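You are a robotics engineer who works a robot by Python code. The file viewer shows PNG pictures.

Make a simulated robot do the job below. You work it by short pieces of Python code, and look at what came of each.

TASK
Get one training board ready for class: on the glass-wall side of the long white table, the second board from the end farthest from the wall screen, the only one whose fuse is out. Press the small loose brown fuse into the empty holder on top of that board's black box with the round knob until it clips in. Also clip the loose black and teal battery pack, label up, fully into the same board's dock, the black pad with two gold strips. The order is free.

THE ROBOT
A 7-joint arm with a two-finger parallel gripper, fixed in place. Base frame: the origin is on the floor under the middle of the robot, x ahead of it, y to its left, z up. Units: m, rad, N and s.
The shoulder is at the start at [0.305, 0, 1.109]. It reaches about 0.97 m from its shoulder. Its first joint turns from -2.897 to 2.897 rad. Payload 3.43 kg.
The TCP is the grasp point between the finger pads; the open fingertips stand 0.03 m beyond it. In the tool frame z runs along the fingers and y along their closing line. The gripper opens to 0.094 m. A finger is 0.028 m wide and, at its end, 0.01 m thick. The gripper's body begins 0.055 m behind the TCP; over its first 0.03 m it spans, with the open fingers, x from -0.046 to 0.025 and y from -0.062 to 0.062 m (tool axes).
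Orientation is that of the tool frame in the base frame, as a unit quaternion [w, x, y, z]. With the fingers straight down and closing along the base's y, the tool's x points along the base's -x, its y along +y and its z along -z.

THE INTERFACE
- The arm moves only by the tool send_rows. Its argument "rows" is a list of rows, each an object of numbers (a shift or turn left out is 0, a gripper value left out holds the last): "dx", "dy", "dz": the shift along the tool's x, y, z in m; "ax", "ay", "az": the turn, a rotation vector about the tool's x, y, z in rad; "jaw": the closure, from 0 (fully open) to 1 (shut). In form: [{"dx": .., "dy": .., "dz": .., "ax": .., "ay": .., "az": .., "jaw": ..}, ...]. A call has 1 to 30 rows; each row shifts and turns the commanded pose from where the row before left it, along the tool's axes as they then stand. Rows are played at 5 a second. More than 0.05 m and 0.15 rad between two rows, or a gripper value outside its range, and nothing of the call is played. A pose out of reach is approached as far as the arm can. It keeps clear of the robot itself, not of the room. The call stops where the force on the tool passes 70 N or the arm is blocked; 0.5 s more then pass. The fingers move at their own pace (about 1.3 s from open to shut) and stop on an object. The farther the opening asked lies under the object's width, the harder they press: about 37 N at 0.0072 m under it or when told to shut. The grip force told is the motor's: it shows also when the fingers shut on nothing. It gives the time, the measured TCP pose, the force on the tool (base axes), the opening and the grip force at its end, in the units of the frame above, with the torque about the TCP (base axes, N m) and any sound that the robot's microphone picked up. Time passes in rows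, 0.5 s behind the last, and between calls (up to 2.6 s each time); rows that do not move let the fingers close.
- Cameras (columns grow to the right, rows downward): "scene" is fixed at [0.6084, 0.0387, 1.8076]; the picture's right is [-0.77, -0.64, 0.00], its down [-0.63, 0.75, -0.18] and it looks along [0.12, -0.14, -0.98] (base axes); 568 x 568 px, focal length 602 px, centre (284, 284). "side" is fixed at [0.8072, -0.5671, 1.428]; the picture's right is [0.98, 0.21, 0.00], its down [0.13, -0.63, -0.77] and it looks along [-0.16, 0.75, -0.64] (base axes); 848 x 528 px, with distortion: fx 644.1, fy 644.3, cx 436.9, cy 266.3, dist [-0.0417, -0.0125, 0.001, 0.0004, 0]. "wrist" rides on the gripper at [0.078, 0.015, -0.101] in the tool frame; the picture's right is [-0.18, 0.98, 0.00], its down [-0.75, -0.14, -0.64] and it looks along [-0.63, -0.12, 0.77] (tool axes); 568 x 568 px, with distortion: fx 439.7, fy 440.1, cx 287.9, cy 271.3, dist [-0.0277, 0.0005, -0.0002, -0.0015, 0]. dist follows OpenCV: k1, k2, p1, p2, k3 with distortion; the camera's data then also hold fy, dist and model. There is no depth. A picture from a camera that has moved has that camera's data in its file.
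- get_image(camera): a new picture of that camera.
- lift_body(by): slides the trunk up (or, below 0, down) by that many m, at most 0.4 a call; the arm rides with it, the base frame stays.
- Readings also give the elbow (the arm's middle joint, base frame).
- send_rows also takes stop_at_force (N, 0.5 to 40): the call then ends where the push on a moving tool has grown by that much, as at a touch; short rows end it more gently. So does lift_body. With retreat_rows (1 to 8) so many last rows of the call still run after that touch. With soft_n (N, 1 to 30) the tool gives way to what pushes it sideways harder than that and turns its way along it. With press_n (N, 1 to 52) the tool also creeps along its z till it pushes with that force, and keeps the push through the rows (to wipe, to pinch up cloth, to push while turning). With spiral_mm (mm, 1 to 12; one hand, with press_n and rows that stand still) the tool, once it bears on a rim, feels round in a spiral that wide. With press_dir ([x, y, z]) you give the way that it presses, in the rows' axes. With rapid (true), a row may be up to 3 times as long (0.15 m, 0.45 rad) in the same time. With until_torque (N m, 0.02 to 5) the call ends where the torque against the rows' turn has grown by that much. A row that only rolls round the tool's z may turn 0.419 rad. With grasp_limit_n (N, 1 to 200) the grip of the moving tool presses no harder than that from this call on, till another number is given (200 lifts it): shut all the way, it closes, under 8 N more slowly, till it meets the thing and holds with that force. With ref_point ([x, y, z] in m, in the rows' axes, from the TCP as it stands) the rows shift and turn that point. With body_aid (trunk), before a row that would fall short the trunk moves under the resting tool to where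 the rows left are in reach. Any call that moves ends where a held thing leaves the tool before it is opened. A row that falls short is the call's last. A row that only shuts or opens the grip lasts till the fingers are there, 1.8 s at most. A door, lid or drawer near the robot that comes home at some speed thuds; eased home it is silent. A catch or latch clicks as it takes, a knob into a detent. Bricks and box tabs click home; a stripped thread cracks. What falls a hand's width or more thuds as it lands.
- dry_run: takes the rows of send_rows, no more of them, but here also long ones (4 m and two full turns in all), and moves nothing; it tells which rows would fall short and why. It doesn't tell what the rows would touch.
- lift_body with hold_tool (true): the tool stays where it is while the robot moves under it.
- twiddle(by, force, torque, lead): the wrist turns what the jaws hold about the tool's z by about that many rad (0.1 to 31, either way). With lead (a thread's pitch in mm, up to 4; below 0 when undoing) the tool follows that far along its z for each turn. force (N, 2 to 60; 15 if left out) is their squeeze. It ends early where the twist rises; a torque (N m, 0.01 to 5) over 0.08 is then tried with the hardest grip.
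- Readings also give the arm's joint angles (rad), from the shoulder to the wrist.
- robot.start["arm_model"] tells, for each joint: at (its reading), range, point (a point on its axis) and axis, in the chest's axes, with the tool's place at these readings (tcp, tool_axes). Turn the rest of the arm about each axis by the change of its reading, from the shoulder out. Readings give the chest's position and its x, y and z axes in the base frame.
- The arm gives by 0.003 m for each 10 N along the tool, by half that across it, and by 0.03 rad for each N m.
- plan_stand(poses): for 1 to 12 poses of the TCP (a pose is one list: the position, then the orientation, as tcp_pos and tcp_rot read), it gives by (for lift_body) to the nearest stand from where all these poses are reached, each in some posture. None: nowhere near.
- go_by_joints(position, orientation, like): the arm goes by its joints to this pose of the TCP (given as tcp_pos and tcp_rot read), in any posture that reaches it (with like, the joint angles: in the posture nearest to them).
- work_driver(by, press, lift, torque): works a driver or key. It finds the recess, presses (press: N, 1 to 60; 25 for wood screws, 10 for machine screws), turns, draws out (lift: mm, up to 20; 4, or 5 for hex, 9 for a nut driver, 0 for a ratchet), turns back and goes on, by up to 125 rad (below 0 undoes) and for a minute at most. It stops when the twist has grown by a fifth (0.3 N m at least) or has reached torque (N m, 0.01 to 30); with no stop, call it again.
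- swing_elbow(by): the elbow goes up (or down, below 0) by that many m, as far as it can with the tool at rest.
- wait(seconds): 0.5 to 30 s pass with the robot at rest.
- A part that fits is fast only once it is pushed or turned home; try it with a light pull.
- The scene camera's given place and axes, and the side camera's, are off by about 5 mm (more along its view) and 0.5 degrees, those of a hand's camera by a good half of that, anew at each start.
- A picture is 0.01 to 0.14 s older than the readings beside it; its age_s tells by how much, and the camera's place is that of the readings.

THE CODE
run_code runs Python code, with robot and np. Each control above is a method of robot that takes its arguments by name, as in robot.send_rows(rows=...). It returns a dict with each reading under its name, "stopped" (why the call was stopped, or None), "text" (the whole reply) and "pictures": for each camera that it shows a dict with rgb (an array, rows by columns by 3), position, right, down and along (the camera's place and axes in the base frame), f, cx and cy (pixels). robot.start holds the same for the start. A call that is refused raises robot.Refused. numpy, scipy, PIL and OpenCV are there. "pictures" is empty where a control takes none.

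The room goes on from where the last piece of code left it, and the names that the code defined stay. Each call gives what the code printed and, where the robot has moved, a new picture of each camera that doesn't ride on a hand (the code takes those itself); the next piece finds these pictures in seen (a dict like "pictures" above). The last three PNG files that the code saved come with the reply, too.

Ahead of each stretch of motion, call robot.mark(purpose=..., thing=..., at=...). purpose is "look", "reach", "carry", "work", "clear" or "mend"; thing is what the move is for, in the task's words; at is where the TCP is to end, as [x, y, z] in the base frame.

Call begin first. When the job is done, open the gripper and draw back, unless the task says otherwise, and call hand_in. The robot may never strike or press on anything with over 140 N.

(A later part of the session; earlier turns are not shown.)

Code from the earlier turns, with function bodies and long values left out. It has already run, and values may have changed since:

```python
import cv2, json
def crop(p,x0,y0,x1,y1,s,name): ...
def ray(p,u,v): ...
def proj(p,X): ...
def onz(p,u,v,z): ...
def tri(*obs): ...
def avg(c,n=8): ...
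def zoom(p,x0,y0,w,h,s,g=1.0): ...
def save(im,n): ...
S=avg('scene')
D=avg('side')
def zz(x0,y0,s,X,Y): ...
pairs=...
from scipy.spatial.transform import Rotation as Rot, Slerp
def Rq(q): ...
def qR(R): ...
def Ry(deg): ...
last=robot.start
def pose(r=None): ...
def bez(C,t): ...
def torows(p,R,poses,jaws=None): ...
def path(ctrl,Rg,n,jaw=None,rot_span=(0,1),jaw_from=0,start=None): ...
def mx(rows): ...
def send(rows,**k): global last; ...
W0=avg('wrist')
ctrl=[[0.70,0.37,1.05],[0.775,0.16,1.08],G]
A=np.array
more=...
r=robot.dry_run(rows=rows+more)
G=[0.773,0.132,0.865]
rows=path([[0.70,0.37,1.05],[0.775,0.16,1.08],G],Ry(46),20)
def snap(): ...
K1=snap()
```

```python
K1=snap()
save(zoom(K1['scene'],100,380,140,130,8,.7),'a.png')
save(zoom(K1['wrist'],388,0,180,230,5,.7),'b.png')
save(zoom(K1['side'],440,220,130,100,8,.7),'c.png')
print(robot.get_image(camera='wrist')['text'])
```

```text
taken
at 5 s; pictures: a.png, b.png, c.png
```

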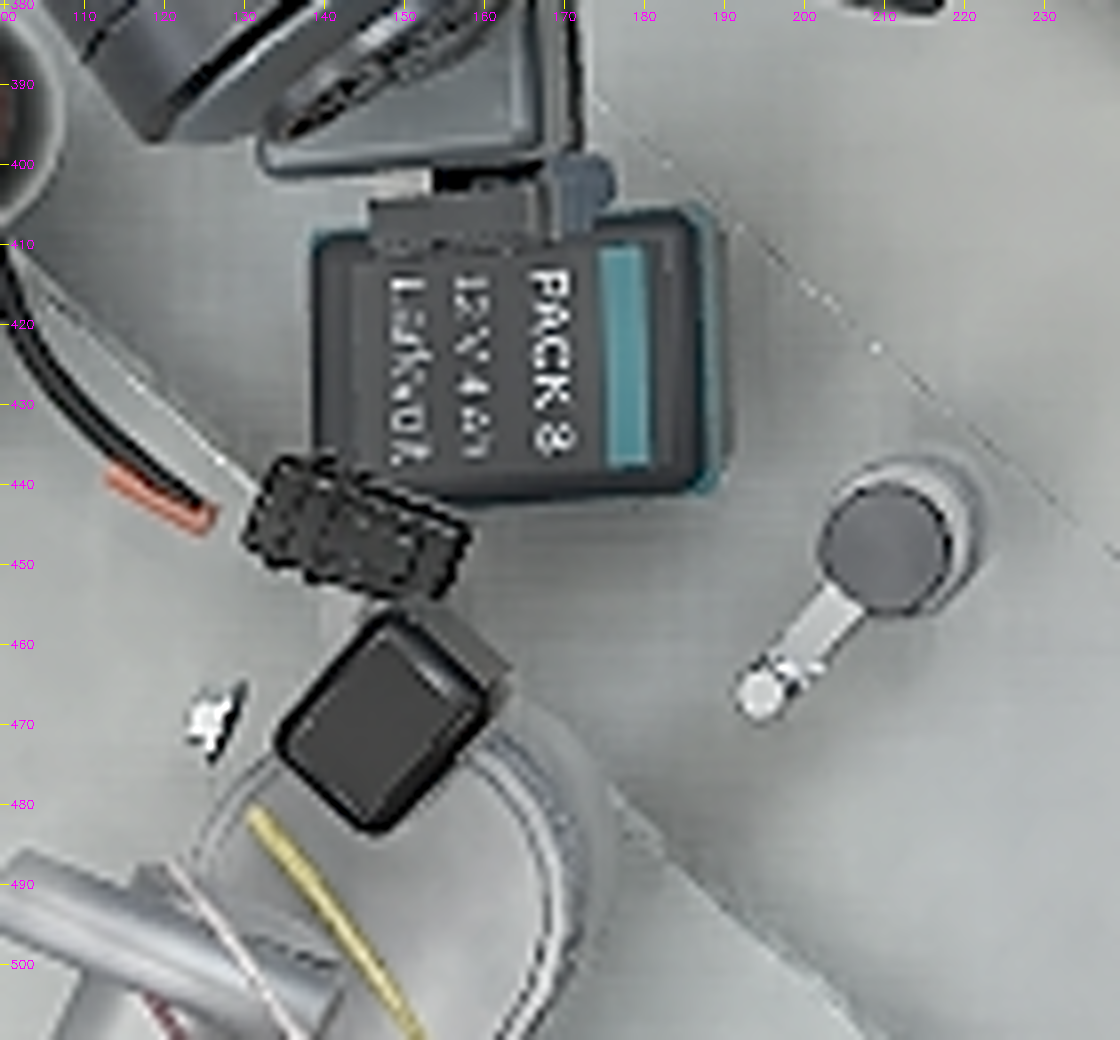

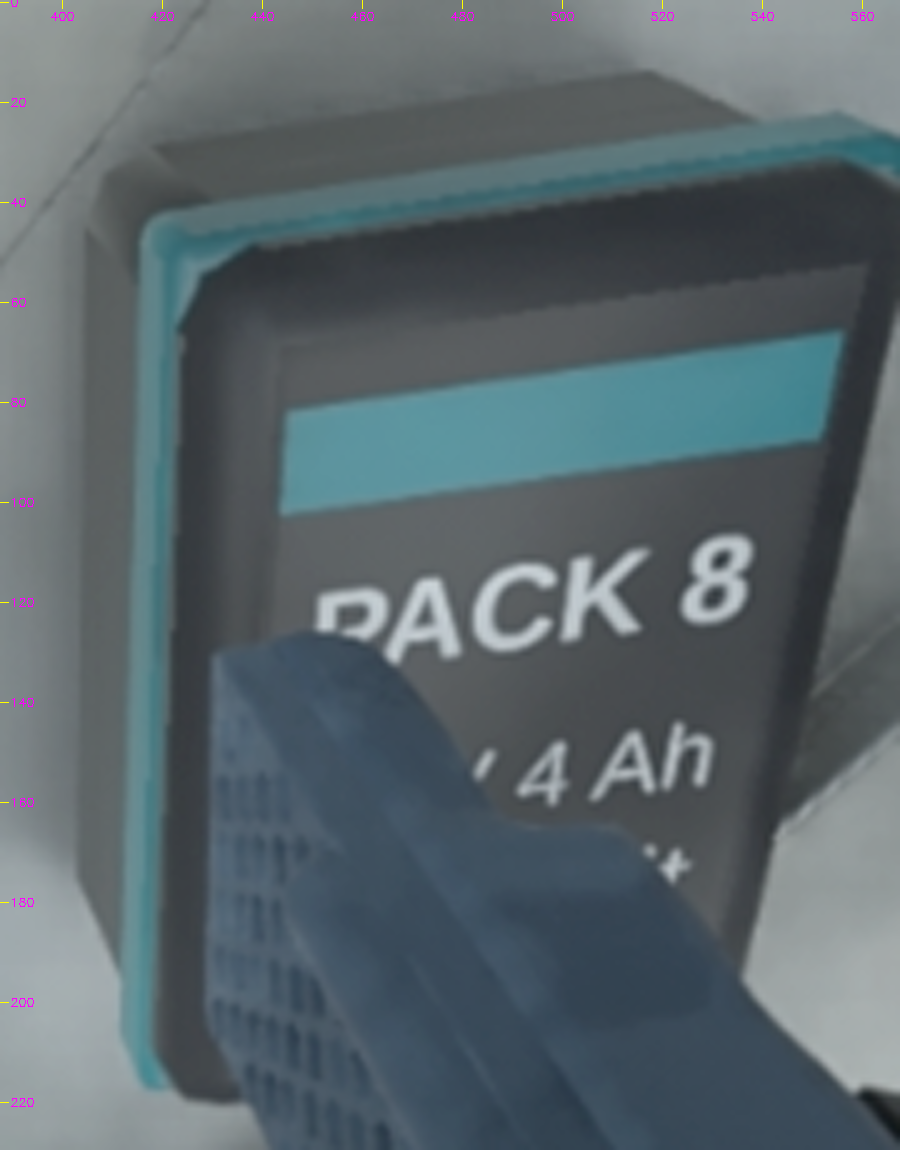

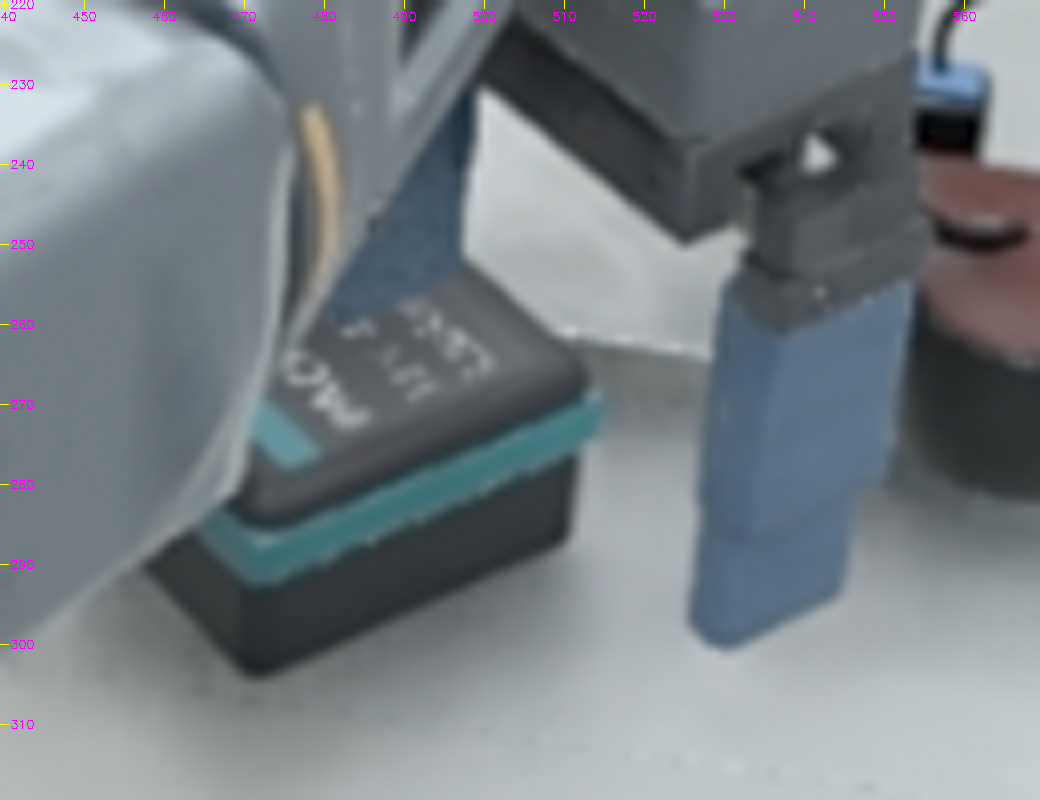

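```python
from scipy.optimize import least_squares
W1,S1,D1=K1['wrist'],K1['scene'],K1['side']
def intool(p,tcp):
    t,R=tcp; q=dict(p); q['position']=R.inv().apply(A(p['position'])-t)
    for k in('right','down','along'): q[k]=R.inv().apply(p[k])
    return q
WT=intool(W1,K1['tcp']); print(WT['position'],WT['right'],WT['down'],WT['along'])
WT0=intool(W0,W0['tcp']); print(WT0['position'],WT0['right'],WT0['down'],WT0['along'])
for (u,v),y in [((146.5,180.3),-.047),((173.5,243),-.047),((430.3,130.3),.047),((429.3,204),.047)]:
    o,r=ray(WT,u,v); print(o+r*(y-o[1])/r[1], onz(WT,u,v,.03))
s=lambda X,Y:zz(100,380,8,X,Y); w=lambda X,Y:zz(388,0,5,X,Y); d=lambda X,Y:zz(440,220,8,X,Y)
for k,a,b in [('a',s(598,247),w(279,517)),('b',s(638,243),w(286,411)),('c',s(649,464),w(845,330)),('d',s(609,467),w(822,439))]:
    print(k,tri((S1,*a),(W1,*b)),onz(W1,*b,.791),onz(S1,*a,.791))
print(tri((D1,*d(320,455)),(W1,*w(279,517))),tri((D1,*d(287,472)),(W1,*w(286,411))))
save(zoom(D,400,150,140,150,8,.6),'a.png')
save(zoom(S1,60,400,190,168,6,.6),'b.png')
```

```text
[ 0.0759  0.0142 -0.1014] [-0.1845  0.9829 -0.0005] [-0.7544 -0.1421 -0.641 ] [-0.63   -0.1179  0.7676]
[ 0.0767  0.0148 -0.1024] [-0.1852  0.9827  0.0003] [-0.7528 -0.1417 -0.6428] [-0.6316 -0.1193  0.766 ]
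[ 0.0133 -0.047   0.0345] [ 0.0154 -0.045   0.03  ]
[-0.0136 -0.047   0.0343] [-0.0108 -0.0451  0.03  ]
[0.0169 0.047  0.0271] [0.0156 0.0477 0.03  ]
[-0.0091  0.047   0.0268] [-0.0112  0.0478  0.03  ]
a (array([0.7265, 0.1725, 0.7953]), [0.0048, 0.0048]) [0.722  0.1736 0.791 ] [0.7318 0.1738 0.791 ]
b (array([0.7204, 0.1658, 0.7986]), [0.0049, 0.0049]) [0.716  0.1678 0.791 ] [0.726  0.1679 0.791 ]
c (array([0.6905, 0.1967, 0.7974]), [0.004, 0.004]) [0.6861 0.1987 0.791 ] [0.6947 0.1995 0.791 ]
d (array([0.6963, 0.2029, 0.7962]), [0.0041, 0.0041]) [0.6921 0.2045 0.791 ] [0.7006 0.2052 0.791 ]
(array([0.7196, 0.1737, 0.7886]), [0.0028, 0.0028]) (array([0.7138, 0.1688, 0.7871]), [0.0024, 0.0024])
at 5 s; pictures: a.png, b.png
```

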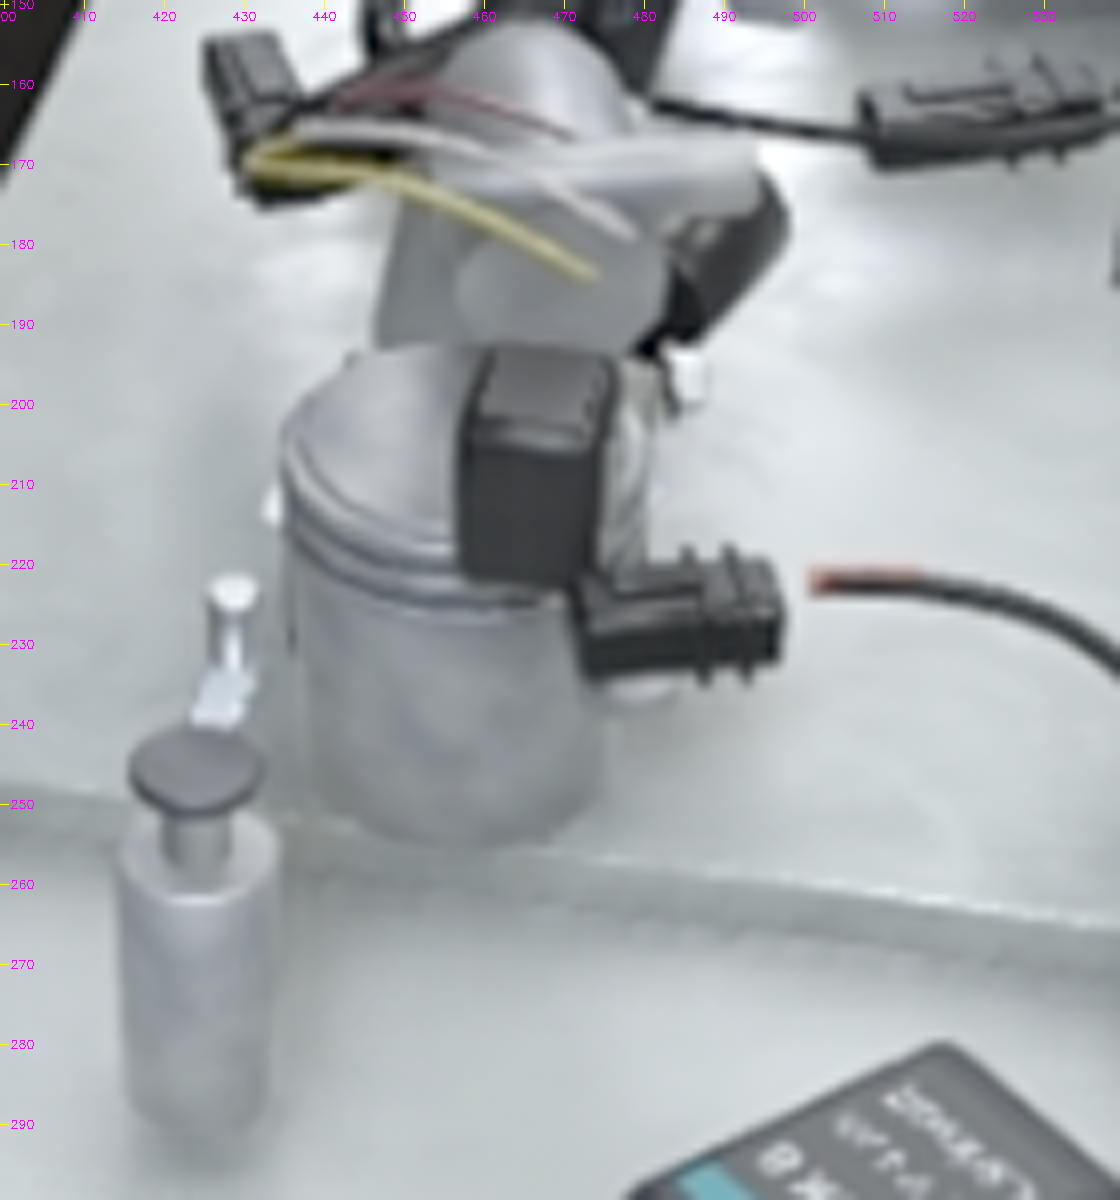

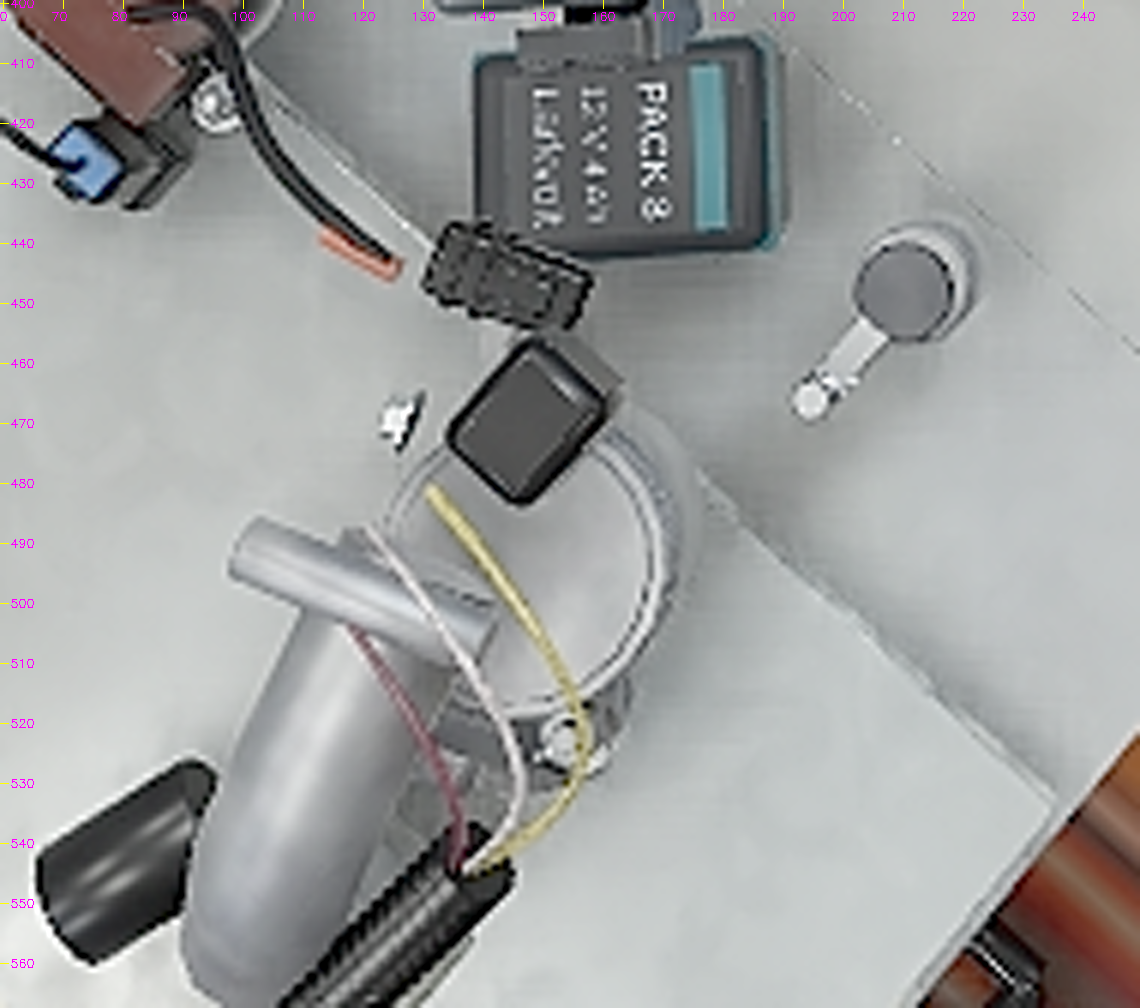

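```python
s6=lambda X,Y:zz(60,400,6,X,Y); d8=lambda X,Y:zz(400,150,8,X,Y)
ob={'cap':(s(885,548),d8(196,768)),'pin':(s(762,693),d8(232,592)),'boxtop':(s(380,722),d8(545,385)),
'box -x-y':(s(487,706),d8(465,440)),'box +x-y':(s(388,612),d8(600,448)),
'con +x-y':(s(283,455),d8(780,622)),'con -x-y':(s(472,526),d8(590,630)),'con +x+y':(s(243,540),d8(772,562)),'con -x+y':(s(435,604),d8(580,570)),
'wire end':(s(212,522),d8(812,580)),'wire red end':(s(108,470),d8(922,574)),'yellow':(s6(430,488),d8(597,275)),'bolt':(s(210,720),d8(686,375)),'T +x':(s6(243,547),d8(757,170)),'white':(s6(362,528),d8(636,238))}
OB={}
for k,(a,b) in ob.items():
    X,e=tri((S1,*a),(D,*b)); OB[k]=X; print(k,X,e)
```

```text
cap [0.6383 0.1724 0.8362] [0.007, 0.007]
pin [0.6379 0.2053 0.8533] [0.0069, 0.0069]
boxtop [0.6885 0.251  0.8774] [0.0061, 0.0061]
box -x-y [0.6757 0.2372 0.8721] [0.0062, 0.0062]
box +x-y [0.7014 0.2362 0.8746] [0.0058, 0.0058]
con +x-y [0.7392 0.2344 0.8412] [0.007, 0.007]
con -x-y [0.7032 0.2205 0.8434] [0.0057, 0.0057]
con +x+y [0.7347 0.251  0.8428] [0.0064, 0.0064]
con -x+y [0.6986 0.2353 0.8463] [0.0056, 0.0056]
wire end [0.7424 0.2535 0.8379] [0.0063, 0.0063]
wire red end [0.7638 0.259  0.8389] [0.0069, 0.0069]
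yellow [0.6945 0.2749 0.8882] [0.0064, 0.0064]
bolt [0.7134 0.2731 0.869 ] [0.0067, 0.0067]
T +x [0.7198 0.3132 0.8922] [0.006, 0.006]
white [0.7002 0.2926 0.8867] [0.0072, 0.0072]
at 5 s; pictures: none, as the robot has not moved
```

```python
def seg(a,b,n=12): return [A(a)*(1-t)+A(b)*t for t in np.linspace(0,1,n)]
def prism(cs,z0,z1):
    o=[]
    for z in np.linspace(z0,z1,8):
        for a,b in zip(cs,cs[1:]+cs[:1]): o+=seg([*a[:2],z],[*b[:2],z])
    return o
def cyl(c,r,z0,z1): return prism([[c[0]+r*np.cos(a),c[1]+r*np.sin(a)] for a in np.linspace(0,2*np.pi,13)[:-1]],z0,z1)
wire=[onz(S1,*s6(*q),z)-A([.006,0,0]) for q,z in [((390,265),.838),((330,218),.839),((280,160),.836),((250,100),.83),((225,40),.824),((180,5),.82)]]
print(A(wire))
OBS={'con':prism([OB['con +x-y'],OB['con -x-y'],OB['con -x+y'],OB['con +x+y']],.823,.847),
'box':prism([[.675,.236],[.702,.236],[.702,.268],[.675,.268]],.835,.878),
'can':cyl([.667,.278],.038,.76,.855),'bottle':cyl(OB['cap'],.016,.745,.837)+cyl(OB['pin'],.005,.82,.854),
'wire':sum([seg(a,b) for a,b in zip(wire[:-1],wire[1:])],[]),'yellow':seg(OB['yellow'],[.63,.30,.90])+seg(OB['white'],OB['T +x']),
'brown':cyl(onz(S1,86,397,.81)-A([.006,0,0]),.03,.76,.82)}
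OBS={k:A(v) for k,v in OBS.items()}
def hand(wd): return {'f+':([-.014,wd/2,-.055],[.014,wd/2+.015,.031]),'f-':([-.014,-wd/2-.015,-.055],[.014,-wd/2,.031]),'body':([-.046,-.062,-.13],[.025,.062,-.055]),'cam':([.058,-.008,-.135],[.105,.038,-.085])}
def clear(poses,wd=.094):
    res={}
    for p,R in poses:
        for k,X in OBS.items():
            Y=R.inv().apply(X-p)
            for h,(lo,hi) in hand(wd).items():
                dd=np.linalg.norm(np.maximum(0,np.maximum(A(lo)-Y,Y-A(hi))),axis=1).min()
                res[k+'/'+h]=min(res.get(k+'/'+h,9),dd)
    return {k:round(float(v),3) for k,v in sorted(res.items(),key=lambda x:x[1])[:6]}
def play(rows,start=None):
    p,R=start or pose(); o=[]
    for r in rows:
        p=p+R.apply([r.get(k,0) for k in('dx','dy','dz')]); R=R*Rot.from_rotvec([r.get(k,0) for k in('ax','ay','az')]); o.append((p,R))
    return o
def Rt(yaw,tilt): return Ry(yaw)*Rot.from_euler('y',tilt,degrees=True)
Bc=A([.7245,.2043]); ang=44.5; vv=A([-np.sin(np.radians(ang)),np.cos(np.radians(ang))])
for yaw,tilt in[(-45.5,0),(-45.5,12),(-45.5,18),(-45.5,24),(134.5,-18)]:
    R=Rt(yaw,tilt); c=A([*(Bc-.003*vv),.775]); g=c-R.apply([0,0,.018])
    print(yaw,tilt,g,R.apply([0,0,1]),clear([(g-R.apply([0,0,t]),R) for t in np.linspace(0,.06,7)]))
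Rb=Rt(-45.5,18); gb=A([*(Bc-.003*vv),.775])-Rb.apply([0,0,.018]); H=gb-Rb.apply([0,0,.055])
rows=path([[.76,.15,.875],H],Rb,18,rot_span=(0,.92))
print(H,mx(rows),clear(play(rows)))
more=torows(H,Rb,[(gb,Rb),(gb+A([.02,-.05,.015]),Rb),(A([.611,-.079,.89]),Rt(0,18)),(A([.611,-.079,.82]),Rt(0,18)),(A([.63,-.079,.91]),Rt(0,18)),(A([.9,.115,.86]),Ry(0)),(A([.9,.115,.78]),Ry(0)),(A([.989,-.102,.86]),Ry(0))])
print(robot.dry_run(rows=rows+more)['text'])
```

```text
[[0.7455 0.2554 0.838 ]
 [0.7654 0.2566 0.839 ]
 [0.786  0.2548 0.836 ]
 [0.8038 0.25   0.83  ]
 [0.8209 0.2442 0.824 ]
 [0.8374 0.2461 0.82  ]]
-45.5 0 [0.7266 0.2022 0.793 ] [ 0.  0. -1.] {'yellow/cam': 0.0, 'box/cam': 0.0, 'con/body': 0.001, 'wire/f+': 0.001, 'wire/body': 0.009, 'con/f+': 0.014}
-45.5 12 [0.7292 0.1995 0.7926] [-0.1457  0.1483 -0.9781] {'con/body': 0.007, 'yellow/cam': 0.008, 'wire/f+': 0.01, 'box/cam': 0.011, 'wire/body': 0.013, 'bottle/f-': 0.018}
-45.5 18 [0.7305 0.1982 0.7921] [-0.2166  0.2204 -0.9511] {'wire/f+': 0.014, 'con/body': 0.014, 'bottle/f-': 0.017, 'wire/body': 0.017, 'box/cam': 0.018, 'yellow/cam': 0.018}
-45.5 24 [0.7317 0.1969 0.7914] [-0.2851  0.2901 -0.9135] {'bottle/f-': 0.016, 'wire/f+': 0.018, 'wire/body': 0.021, 'con/body': 0.022, 'con/f+': 0.024, 'box/cam': 0.026}
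134.5 -18 [0.7305 0.1982 0.7921] [-0.2166  0.2204 -0.9511] {'con/body': 0.009, 'wire/f-': 0.014, 'wire/body': 0.016, 'bottle/f+': 0.017, 'box/body': 0.02, 'con/f-': 0.021}
[0.7424 0.1861 0.8444] (np.float64(0.005716516388115315), np.float64(0.14604211675775083)) {'con/f+': 0.008, 'wire/f+': 0.014, 'bottle/f-': 0.031, 'brown/f+': 0.031, 'box/f+': 0.038, 'con/f-': 0.052}
every row is in reach
at 5 s; pictures: scene, side
```

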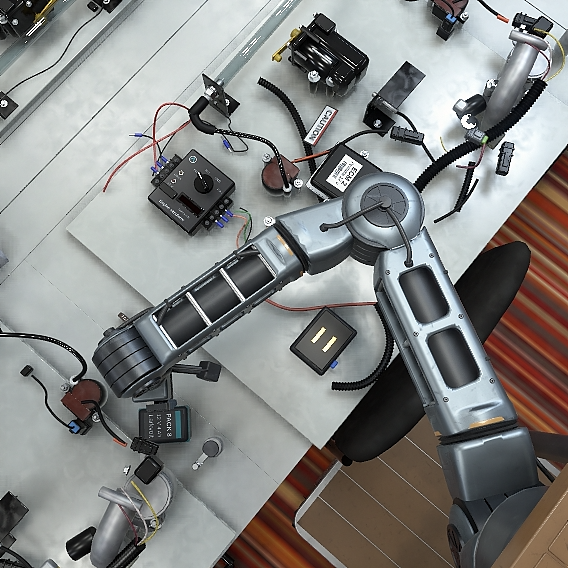

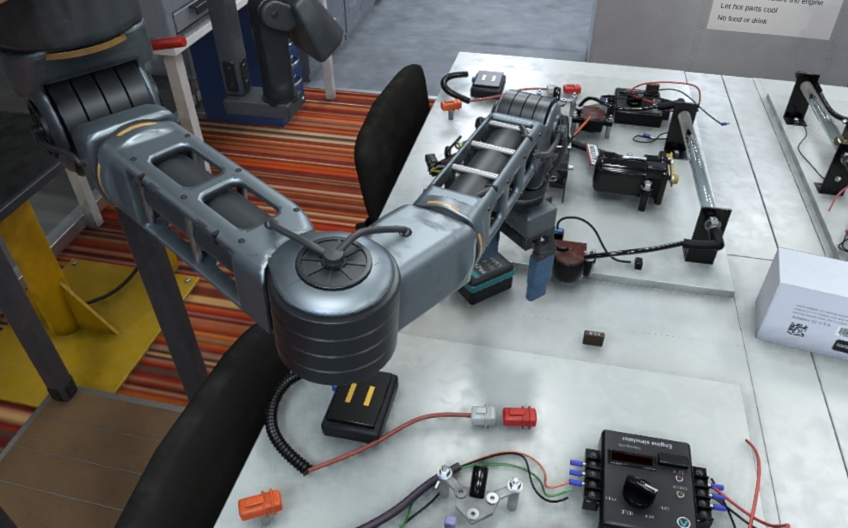

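```python
Rb=Rt(-45.5,20); gb=A([*(Bc-.003*vv),.775])-Rb.apply([0,0,.018]); H=gb-Rb.apply([0,0,.058])
rows=path([[.775,.15,.882],[.757,.172,.88],H],Rb,18,rot_span=(0,.92))
c=clear(play(rows)); print(H,mx(rows),c)
assert min(c.values())>.012
robot.mark(purpose='reach',thing='black and teal battery pack',at=H.tolist())
send(rows)
K2=snap()
save(zoom(K2['wrist'],0,0,568,400,2,.7),'a.png')
print(intool(K2['wrist'],K2['tcp'])['position'])
```

```text
[0.7448 0.1836 0.8464] (np.float64(0.006244283632460562), np.float64(0.14654117813889334)) {'con/f+': 0.009, 'wire/f+': 0.014, 'brown/f+': 0.03, 'bottle/f-': 0.033, 'box/f+': 0.041, 'con/f-': 0.054}
Traceback (most recent call last):
  File "code12", line 5, in <module>
    assert min(c.values())>.012
           ^^^^^^^^^^^^^^^^^^^^
AssertionError
at 5 s; pictures: none, as the robot has not moved
```

```python
rows=path([[.782,.142,.885],[.762,.168,.882],H],Rb,20,rot_span=(0,.82))
c=clear(play(rows)); print(H,mx(rows),c)
assert min(c.values())>.012 and mx(rows)[1]<.15
robot.mark(purpose='reach',thing='black and teal battery pack',at=H.tolist())
send(rows)
K2=snap()
save(zoom(K2['wrist'],0,0,568,400,2,.7),'a.png')
print(intool(K2['wrist'],K2['tcp'])['position'])
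```

```text
[0.7448 0.1836 0.8464] (np.float64(0.005847480238485811), np.float64(0.14808702362882323)) {'wire/f+': 0.015, 'con/f+': 0.016, 'brown/f+': 0.029, 'bottle/f-': 0.033, 'box/f+': 0.047, 'con/f-': 0.054}
time: 9.5
tcp_pos: [0.745, 0.1834, 0.8459]
tcp_rot: [-0.157, 0.381, 0.909, 0.066]
contact_force: [0.1, 0.6, 0.1]
moment: [-0.01, -0.05, 0.02]
grip_width: 0.094
gripper_force: 0.1
joint angles: [0.614, 1.346, -1.555, 1.892, 1.663, -1.492, 2.059]
elbow: [0.6507, -0.1938, 1.0208]
joints allow a turn about the tool's z of: [0.873, -5.061]
trunk travel left (down, up): [-0.224, 0.266]
chest position: [0.3069, -0.0002, 1.107]
chest axes: [[1.0, 0.0, -0.0017], [0.0, 1.0, 0.0], [0.0017, 0.0, 1.0]]
[ 0.0774  0.016  -0.1018]
at 10 s; pictures: scene, side, a.png
```

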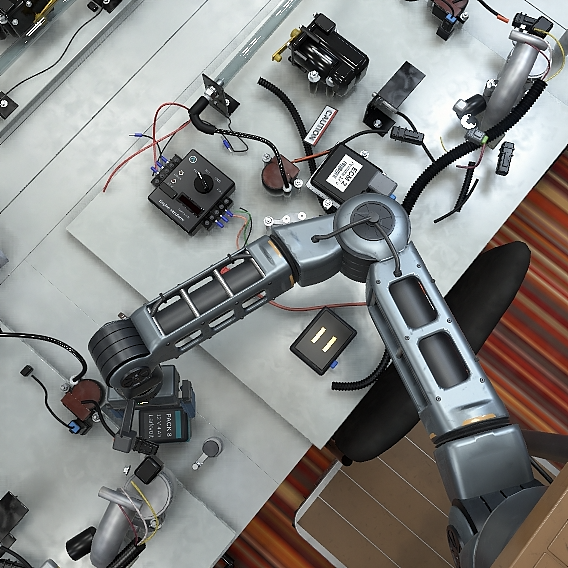

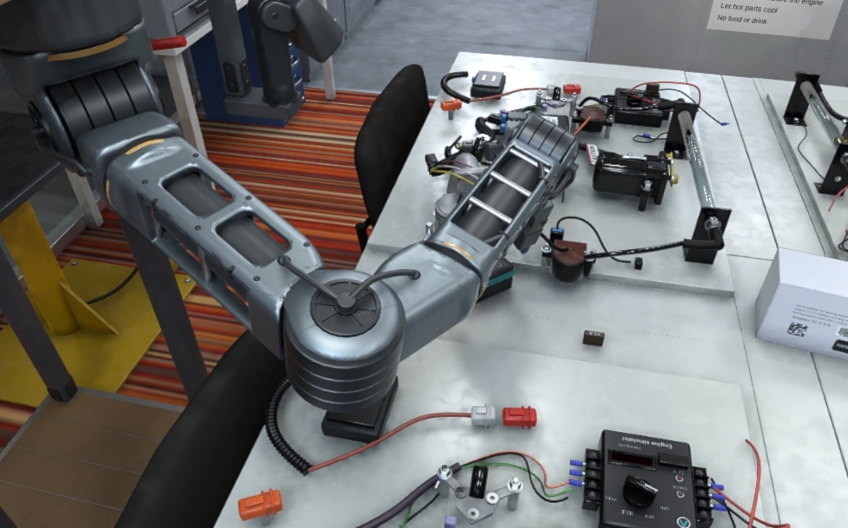

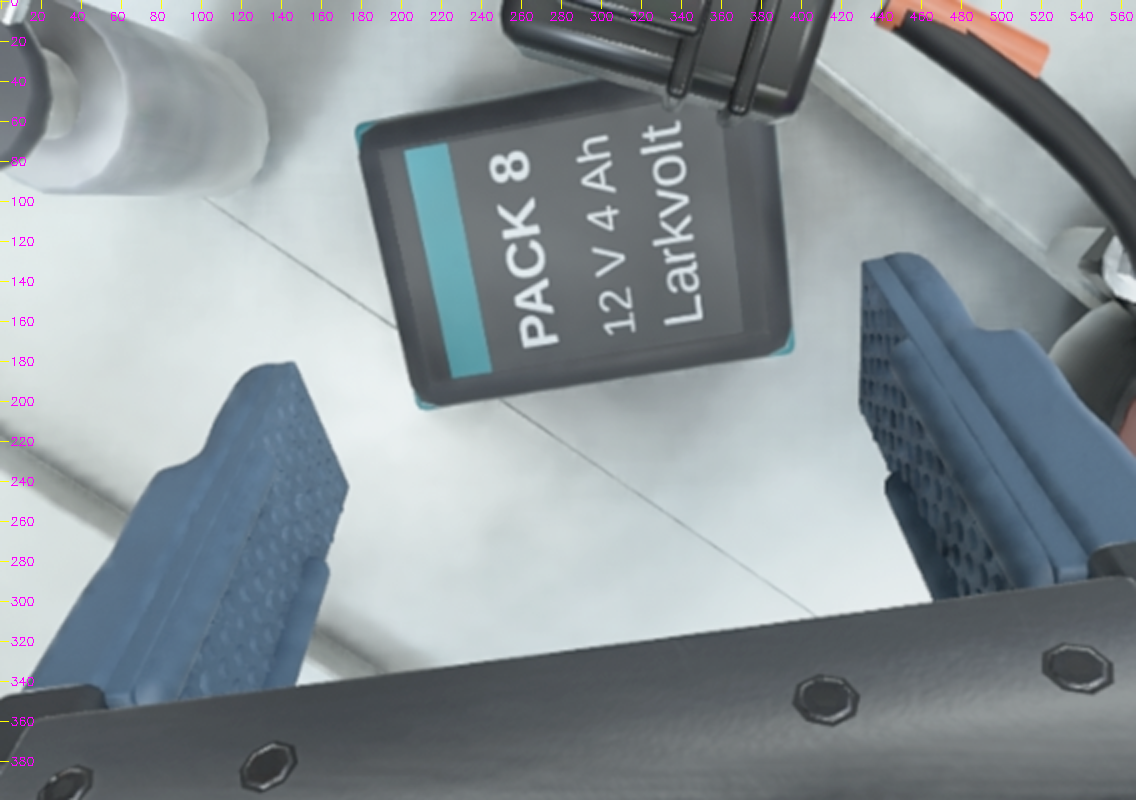

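```python
W2=K2['wrist']
save(zoom(W2,165,45,240,170,5,.7),'a.png')
def teal_quad(p,box):
    x0,y0,x1,y1=box
    a=cv2.resize(p['rgb'][y0:y1,x0:x1].astype(np.float32),None,fx=8,fy=8,interpolation=cv2.INTER_CUBIC)
    t=a[...,2]-a[...,0]; m=(t>0.5*(np.percentile(t,97)+np.percentile(t,10))).astype(np.uint8)
    c=max(cv2.findContours(m,cv2.RETR_EXTERNAL,cv2.CHAIN_APPROX_NONE)[0],key=cv2.contourArea)
    q=cv2.approxPolyDP(c,25,True)[:,0]
    return (q+.5)/8-.5+[x0,y0]
print(teal_quad(W2,(195,66,252,194)),teal_quad(W1,(438,60,562,108)))
for i in range(3):
    r=robot.get_image(camera='wrist'); print(r.keys(),r['pictures']['wrist']['position'])
```

```text
[[219.8125  71.3125]
 [201.9375  77.3125]
 [227.8125 188.0625]
 [244.9375 182.5625]] [[555.6875  67.1875]
 [447.0625  81.8125]
 [443.9375 100.8125]
 [549.3125  87.6875]]
dict_keys(['stopped', 'text', 'taken', 'pictures']) [0.7292 0.2222 0.9678]
dict_keys(['stopped', 'text', 'taken', 'pictures']) [0.7292 0.2222 0.9678]
dict_keys(['stopped', 'text', 'taken', 'pictures']) [0.7292 0.2222 0.9678]
at 10 s; pictures: a.png
```

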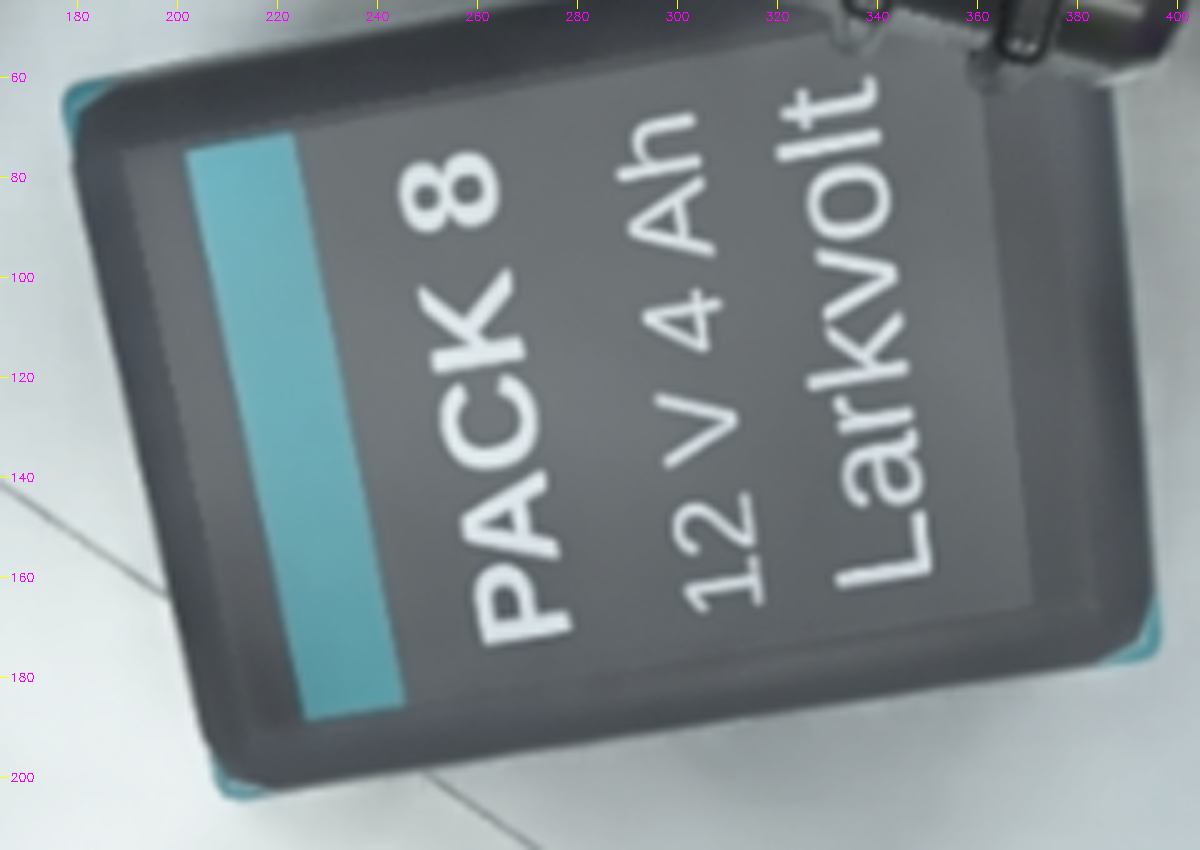

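```python
w2=lambda X,Y:zz(165,45,5,X,Y)
WN=dict(WT); WN['position']=A([.0775,.015,-.1015])
WT2=intool(W2,K2['tcp'])
for k in('right','down','along'): v=WT[k]+WT0[k]+WT2[k]; WN[k]=v/np.linalg.norm(v)
CAM={'S':('S',S),'D':('D',D),'W1':('W',W1),'W2':('W',W2),'WT':('W',WN)}
PT={}
for k,(a,b) in pairs.items(): PT[k]=[('S',a,.5),('D',b,.6)]
for k in('cap','pin','boxtop','yellow'): PT[k]=[('S',ob[k][0],.6),('D',ob[k][1],.6)]
PT['sa']=[('S',s(598,247),.5),('W1',w(279,517),.6),('W2',w2(406,704),.6),('D',d(320,455),.7)]
PT['sb']=[('S',s(638,243),.5),('W1',w(286,411),.6),('W2',w2(305,721),.6),('D',d(287,472),.7)]
PT['sc']=[('S',s(649,464),.5),('W1',w(845,330),.6),('W2',w2(185,153),.6)]
PT['sd']=[('S',s(609,467),.5),('W1',w(822,439),.6),('W2',w2(293,131),.6)]
PT['eight']=[('S',s(555,438),.6),('W1',w(717,578),.6),('W2',w2(449,192),.6)]
PT['h']=[('W1',w(708,782),1),('W2',w2(695,119),1)]
FIN=[((146.5,180.3),1,-1),((173.5,243),-1,-1),((430.3,130.3),1,1),((429.3,204),-1,1)]
LEVEL=[['sa','sb','sc','sd','eight','h','bat stripe a','bat stripe b','bat stripe c','bat stripe d']]
def corr(p,c):
    q=dict(p); M=A([p['right'],p['down'],p['along']]).T
    M=Rot.from_matrix(M).as_matrix()
    q['position']=A(p['position'])+M@c[:3]; M2=M@Rot.from_rotvec(c[3:]).as_matrix()
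    q['right'],q['down'],q['along']=M2.T; return q
def bundle():
    global C,X,CC,fin
    names=list(PT); ws=[k for k in CAM if CAM[k][0]=='W']
    X0=[tri(*[(CAM[c][1],*uv) for c,uv,_ in PT[n]])[0] for n in names]
    n0=21+6*len(ws)
    def unpack(x):
        C={'S':x[:6],'D':x[6:12],'W':x[12:18]}
        CC={k:corr(p,C[t]+(x[21+6*ws.index(k):27+6*ws.index(k)] if t=='W' else 0)) for k,(t,p) in CAM.items()}
        return C,CC,dict(zip(names,x[n0:].reshape(-1,3)))
    def f(x):
        C,CC,X=unpack(x); r=[]
        for n in names:
            for c,uv,sg in PT[n]: r+=list((proj(CC[c],X[n])[0]-uv)/sg)
        for uv,sx,sy in FIN: r+=list((proj(CC['WT'],[sx*(.0135+x[18]),sy*(.047+x[19]),.03+x[20]])[0]-uv)/1.0)
        r+=list(x[18:21]/[.001,.0007,.001])
        for t in'SD': r+=list(C[t]/[.005,.005,.008,.008,.008,.008])
        r+=list(C['W']/[.003,.003,.004,.005,.005,.005])
        r+=list(x[21:n0]/np.tile([.0005]*3+[.0012]*3,len(ws)))
        for L in LEVEL:
            z=A([X[n][2] for n in L]); r+=list((z-z.mean())/.0002)
        return A(r)
    x0=np.r_[np.zeros(n0),np.ravel(X0)]
    o=least_squares(f,x0,x_scale=.001,loss='soft_l1',f_scale=2); C,CC,X=unpack(o.x); fin=o.x[18:21]
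    print('rms',np.sqrt(np.mean(o.fun**2)),C,fin); print(o.x[21:n0].reshape(-1,6))
bundle()
for k,v in X.items(): print(k,v)
zt=X['sa'][2]
cs=[onz(CC['W2'],*w2(*q),zt-.008) for q in[(59,85),(218,804),(1165,657)]]
print(A(cs),(cs[0]+cs[2])/2,np.linalg.norm(cs[0]-cs[1]),np.linalg.norm(cs[2]-cs[1]))
def hd(v): return np.degrees(np.arctan2(v[1],v[0]))
print(hd(cs[2]-cs[1]),hd(cs[0]-cs[1])-90,hd(X['sd']-X['sa'])-90)
print('con',[onz(CC['W2'],u,v,.835) for u,v in[(398,58),(252,22)]],'wire',[onz(CC['W2'],u,v,.833) for u,v in[(446,14),(500,55),(545,105)]])
```

```text
rms 0.31663970825878396 {'S': array([ 0.0007,  0.0008, -0.0049, -0.0052,  0.0032, -0.002 ]), 'D': array([ 0.0012, -0.0003,  0.0044,  0.0012,  0.0063, -0.0004]), 'W': array([-0.0008,  0.0035, -0.0005, -0.0006,  0.0008, -0.0008])} [ 0.      0.0003 -0.0001]
[[ 0.0002 -0.0002 -0.0001  0.0002  0.0002  0.0001]
 [ 0.0002  0.0002  0.0001 -0.0002  0.0003 -0.0001]
 [-0.0005  0.0001  0.0001 -0.     -0.0004 -0.    ]]
fuse +x+y [0.9148 0.1237 0.7598]
fuse +x-y [0.9146 0.116  0.7592]
fuse -x-y [0.8867 0.1156 0.7591]
fuse -x+y [0.8868 0.1237 0.7599]
hold +x+y [ 1.0052 -0.0933  0.7949]
hold +x-y [ 1.0053 -0.1053  0.7944]
hold -x-y [ 0.9732 -0.1053  0.793 ]
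hold -x+y [ 0.973  -0.0934  0.7945]
led [ 0.995  -0.1191  0.7895]
bat stripe a [0.7747 0.1076 0.7876]
bat stripe b [0.7688 0.1015 0.7876]
bat stripe c [0.7371 0.1326 0.7876]
bat stripe d [0.743  0.1387 0.7876]
dock +x-y [ 0.6397 -0.1161  0.7831]
dock -x-y [ 0.5802 -0.1164  0.783 ]
dock -x+y [ 0.5802 -0.0326  0.7826]
dock +x+y [ 0.6402 -0.0324  0.7828]
gold1 [ 0.6224 -0.075   0.7848]
gold2 [ 0.5983 -0.0749  0.785 ]
cap [0.6374 0.1782 0.8323]
pin [0.6371 0.2114 0.8494]
boxtop [0.6882 0.2573 0.8735]
yellow [0.6942 0.2815 0.8842]
sa [0.7245 0.1775 0.7876]
sb [0.7183 0.1714 0.7876]
sc [0.6874 0.2033 0.7876]
sd [0.6935 0.2093 0.7876]
eight [0.7058 0.2124 0.7875]
h [0.7182 0.2275 0.7876]
[[0.6744 0.2011 0.7796]
 [0.7151 0.1585 0.7796]
 [0.7747 0.2163 0.7796]] [0.7246 0.2087 0.7796] 0.058912286159303315 0.08296142361415196
44.134250618597505 43.672896874039765 44.15108090796912
con [array([0.7416, 0.2422, 0.835 ]), array([0.7033, 0.2268, 0.835 ])] wire [array([0.7454, 0.2583, 0.833 ]), array([0.7642, 0.2591, 0.833 ]), array([0.7836, 0.2569, 0.833 ])]
at 10 s; pictures: none, as the robot has not moved
```

```python
OBS={k:v+A([0,.005,-.004]) for k,v in OBS.items()}
Bc=A([.7246,.2087]); ang=44.1; vv=A([-np.sin(np.radians(ang)),np.cos(np.radians(ang))])
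Rb=Rt(ang-90,20); gb=A([*(Bc-.003*vv),.772])-Rb.apply([0,0,.018])
rows=path([gb-Rb.apply([0,0,.05]),gb-Rb.apply([0,0,.04]),gb],Rb,10,rot_span=(0,.4))
print(gb,clear(play(rows)))
robot.mark(purpose='reach',thing='black and teal battery pack',at=gb.tolist())
r=send(rows,stop_at_force=8)
if not r['stopped']:
    K3=snap(); save(zoom(K3['wrist'],0,0,568,400,2,.7),'a.png')
    r=send([{'jaw':1.0}])
K4=snap(); save(zoom(K4['wrist'],0,0,568,400,2,.7),'b.png')
```

```text
[0.731  0.2021 0.7889] {'wire/f+': 0.016, 'bottle/f-': 0.016, 'con/body': 0.017, 'wire/body': 0.02, 'box/cam': 0.021, 'con/f+': 0.022}
time: 12.8
tcp_pos: [0.7324, 0.2032, 0.788]
tcp_rot: [-0.161, 0.385, 0.906, 0.067]
contact_force: [-0.6, 0.6, 0.1]
moment: [0.01, 0.0, 0.02]
grip_width: 0.094
gripper_force: 0.1
joint angles: [0.59, 1.267, -1.642, 1.874, 1.566, -1.422, 2.075]
elbow: [0.6437, -0.1813, 0.9835]
joints allow a turn about the tool's z of: [0.873, -5.061]
trunk travel left (down, up): [-0.224, 0.266]
chest position: [0.3069, -0.0001, 1.1074]
chest axes: [[1.0, 0.0, -0.0017], [0.0, 1.0, 0.0], [0.0017, 0.0, 1.0]]
time: 13.8
tcp_pos: [0.7325, 0.2032, 0.7884]
tcp_rot: [-0.162, 0.385, 0.906, 0.067]
contact_force: [-2.0, -0.3, 2.3]
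mean force: [-1.02, 0.31, 1.13]
moment: [0.1, -0.08, 0.05]
grip_width: 0.086
gripper_force: 37.0
joint angles: [0.59, 1.267, -1.642, 1.873, 1.569, -1.424, 2.073]
elbow: [0.6458, -0.1813, 0.9861]
joints allow a turn about the tool's z of: [0.873, -5.061]
trunk travel left (down, up): [-0.224, 0.266]
chest position: [0.3068, -0.0002, 1.1074]
chest axes: [[1.0, 0.0, -0.0016], [0.0, 1.0, 0.0], [0.0016, 0.0, 1.0]]
at 14 s; pictures: scene, side, a.png, b.png
```

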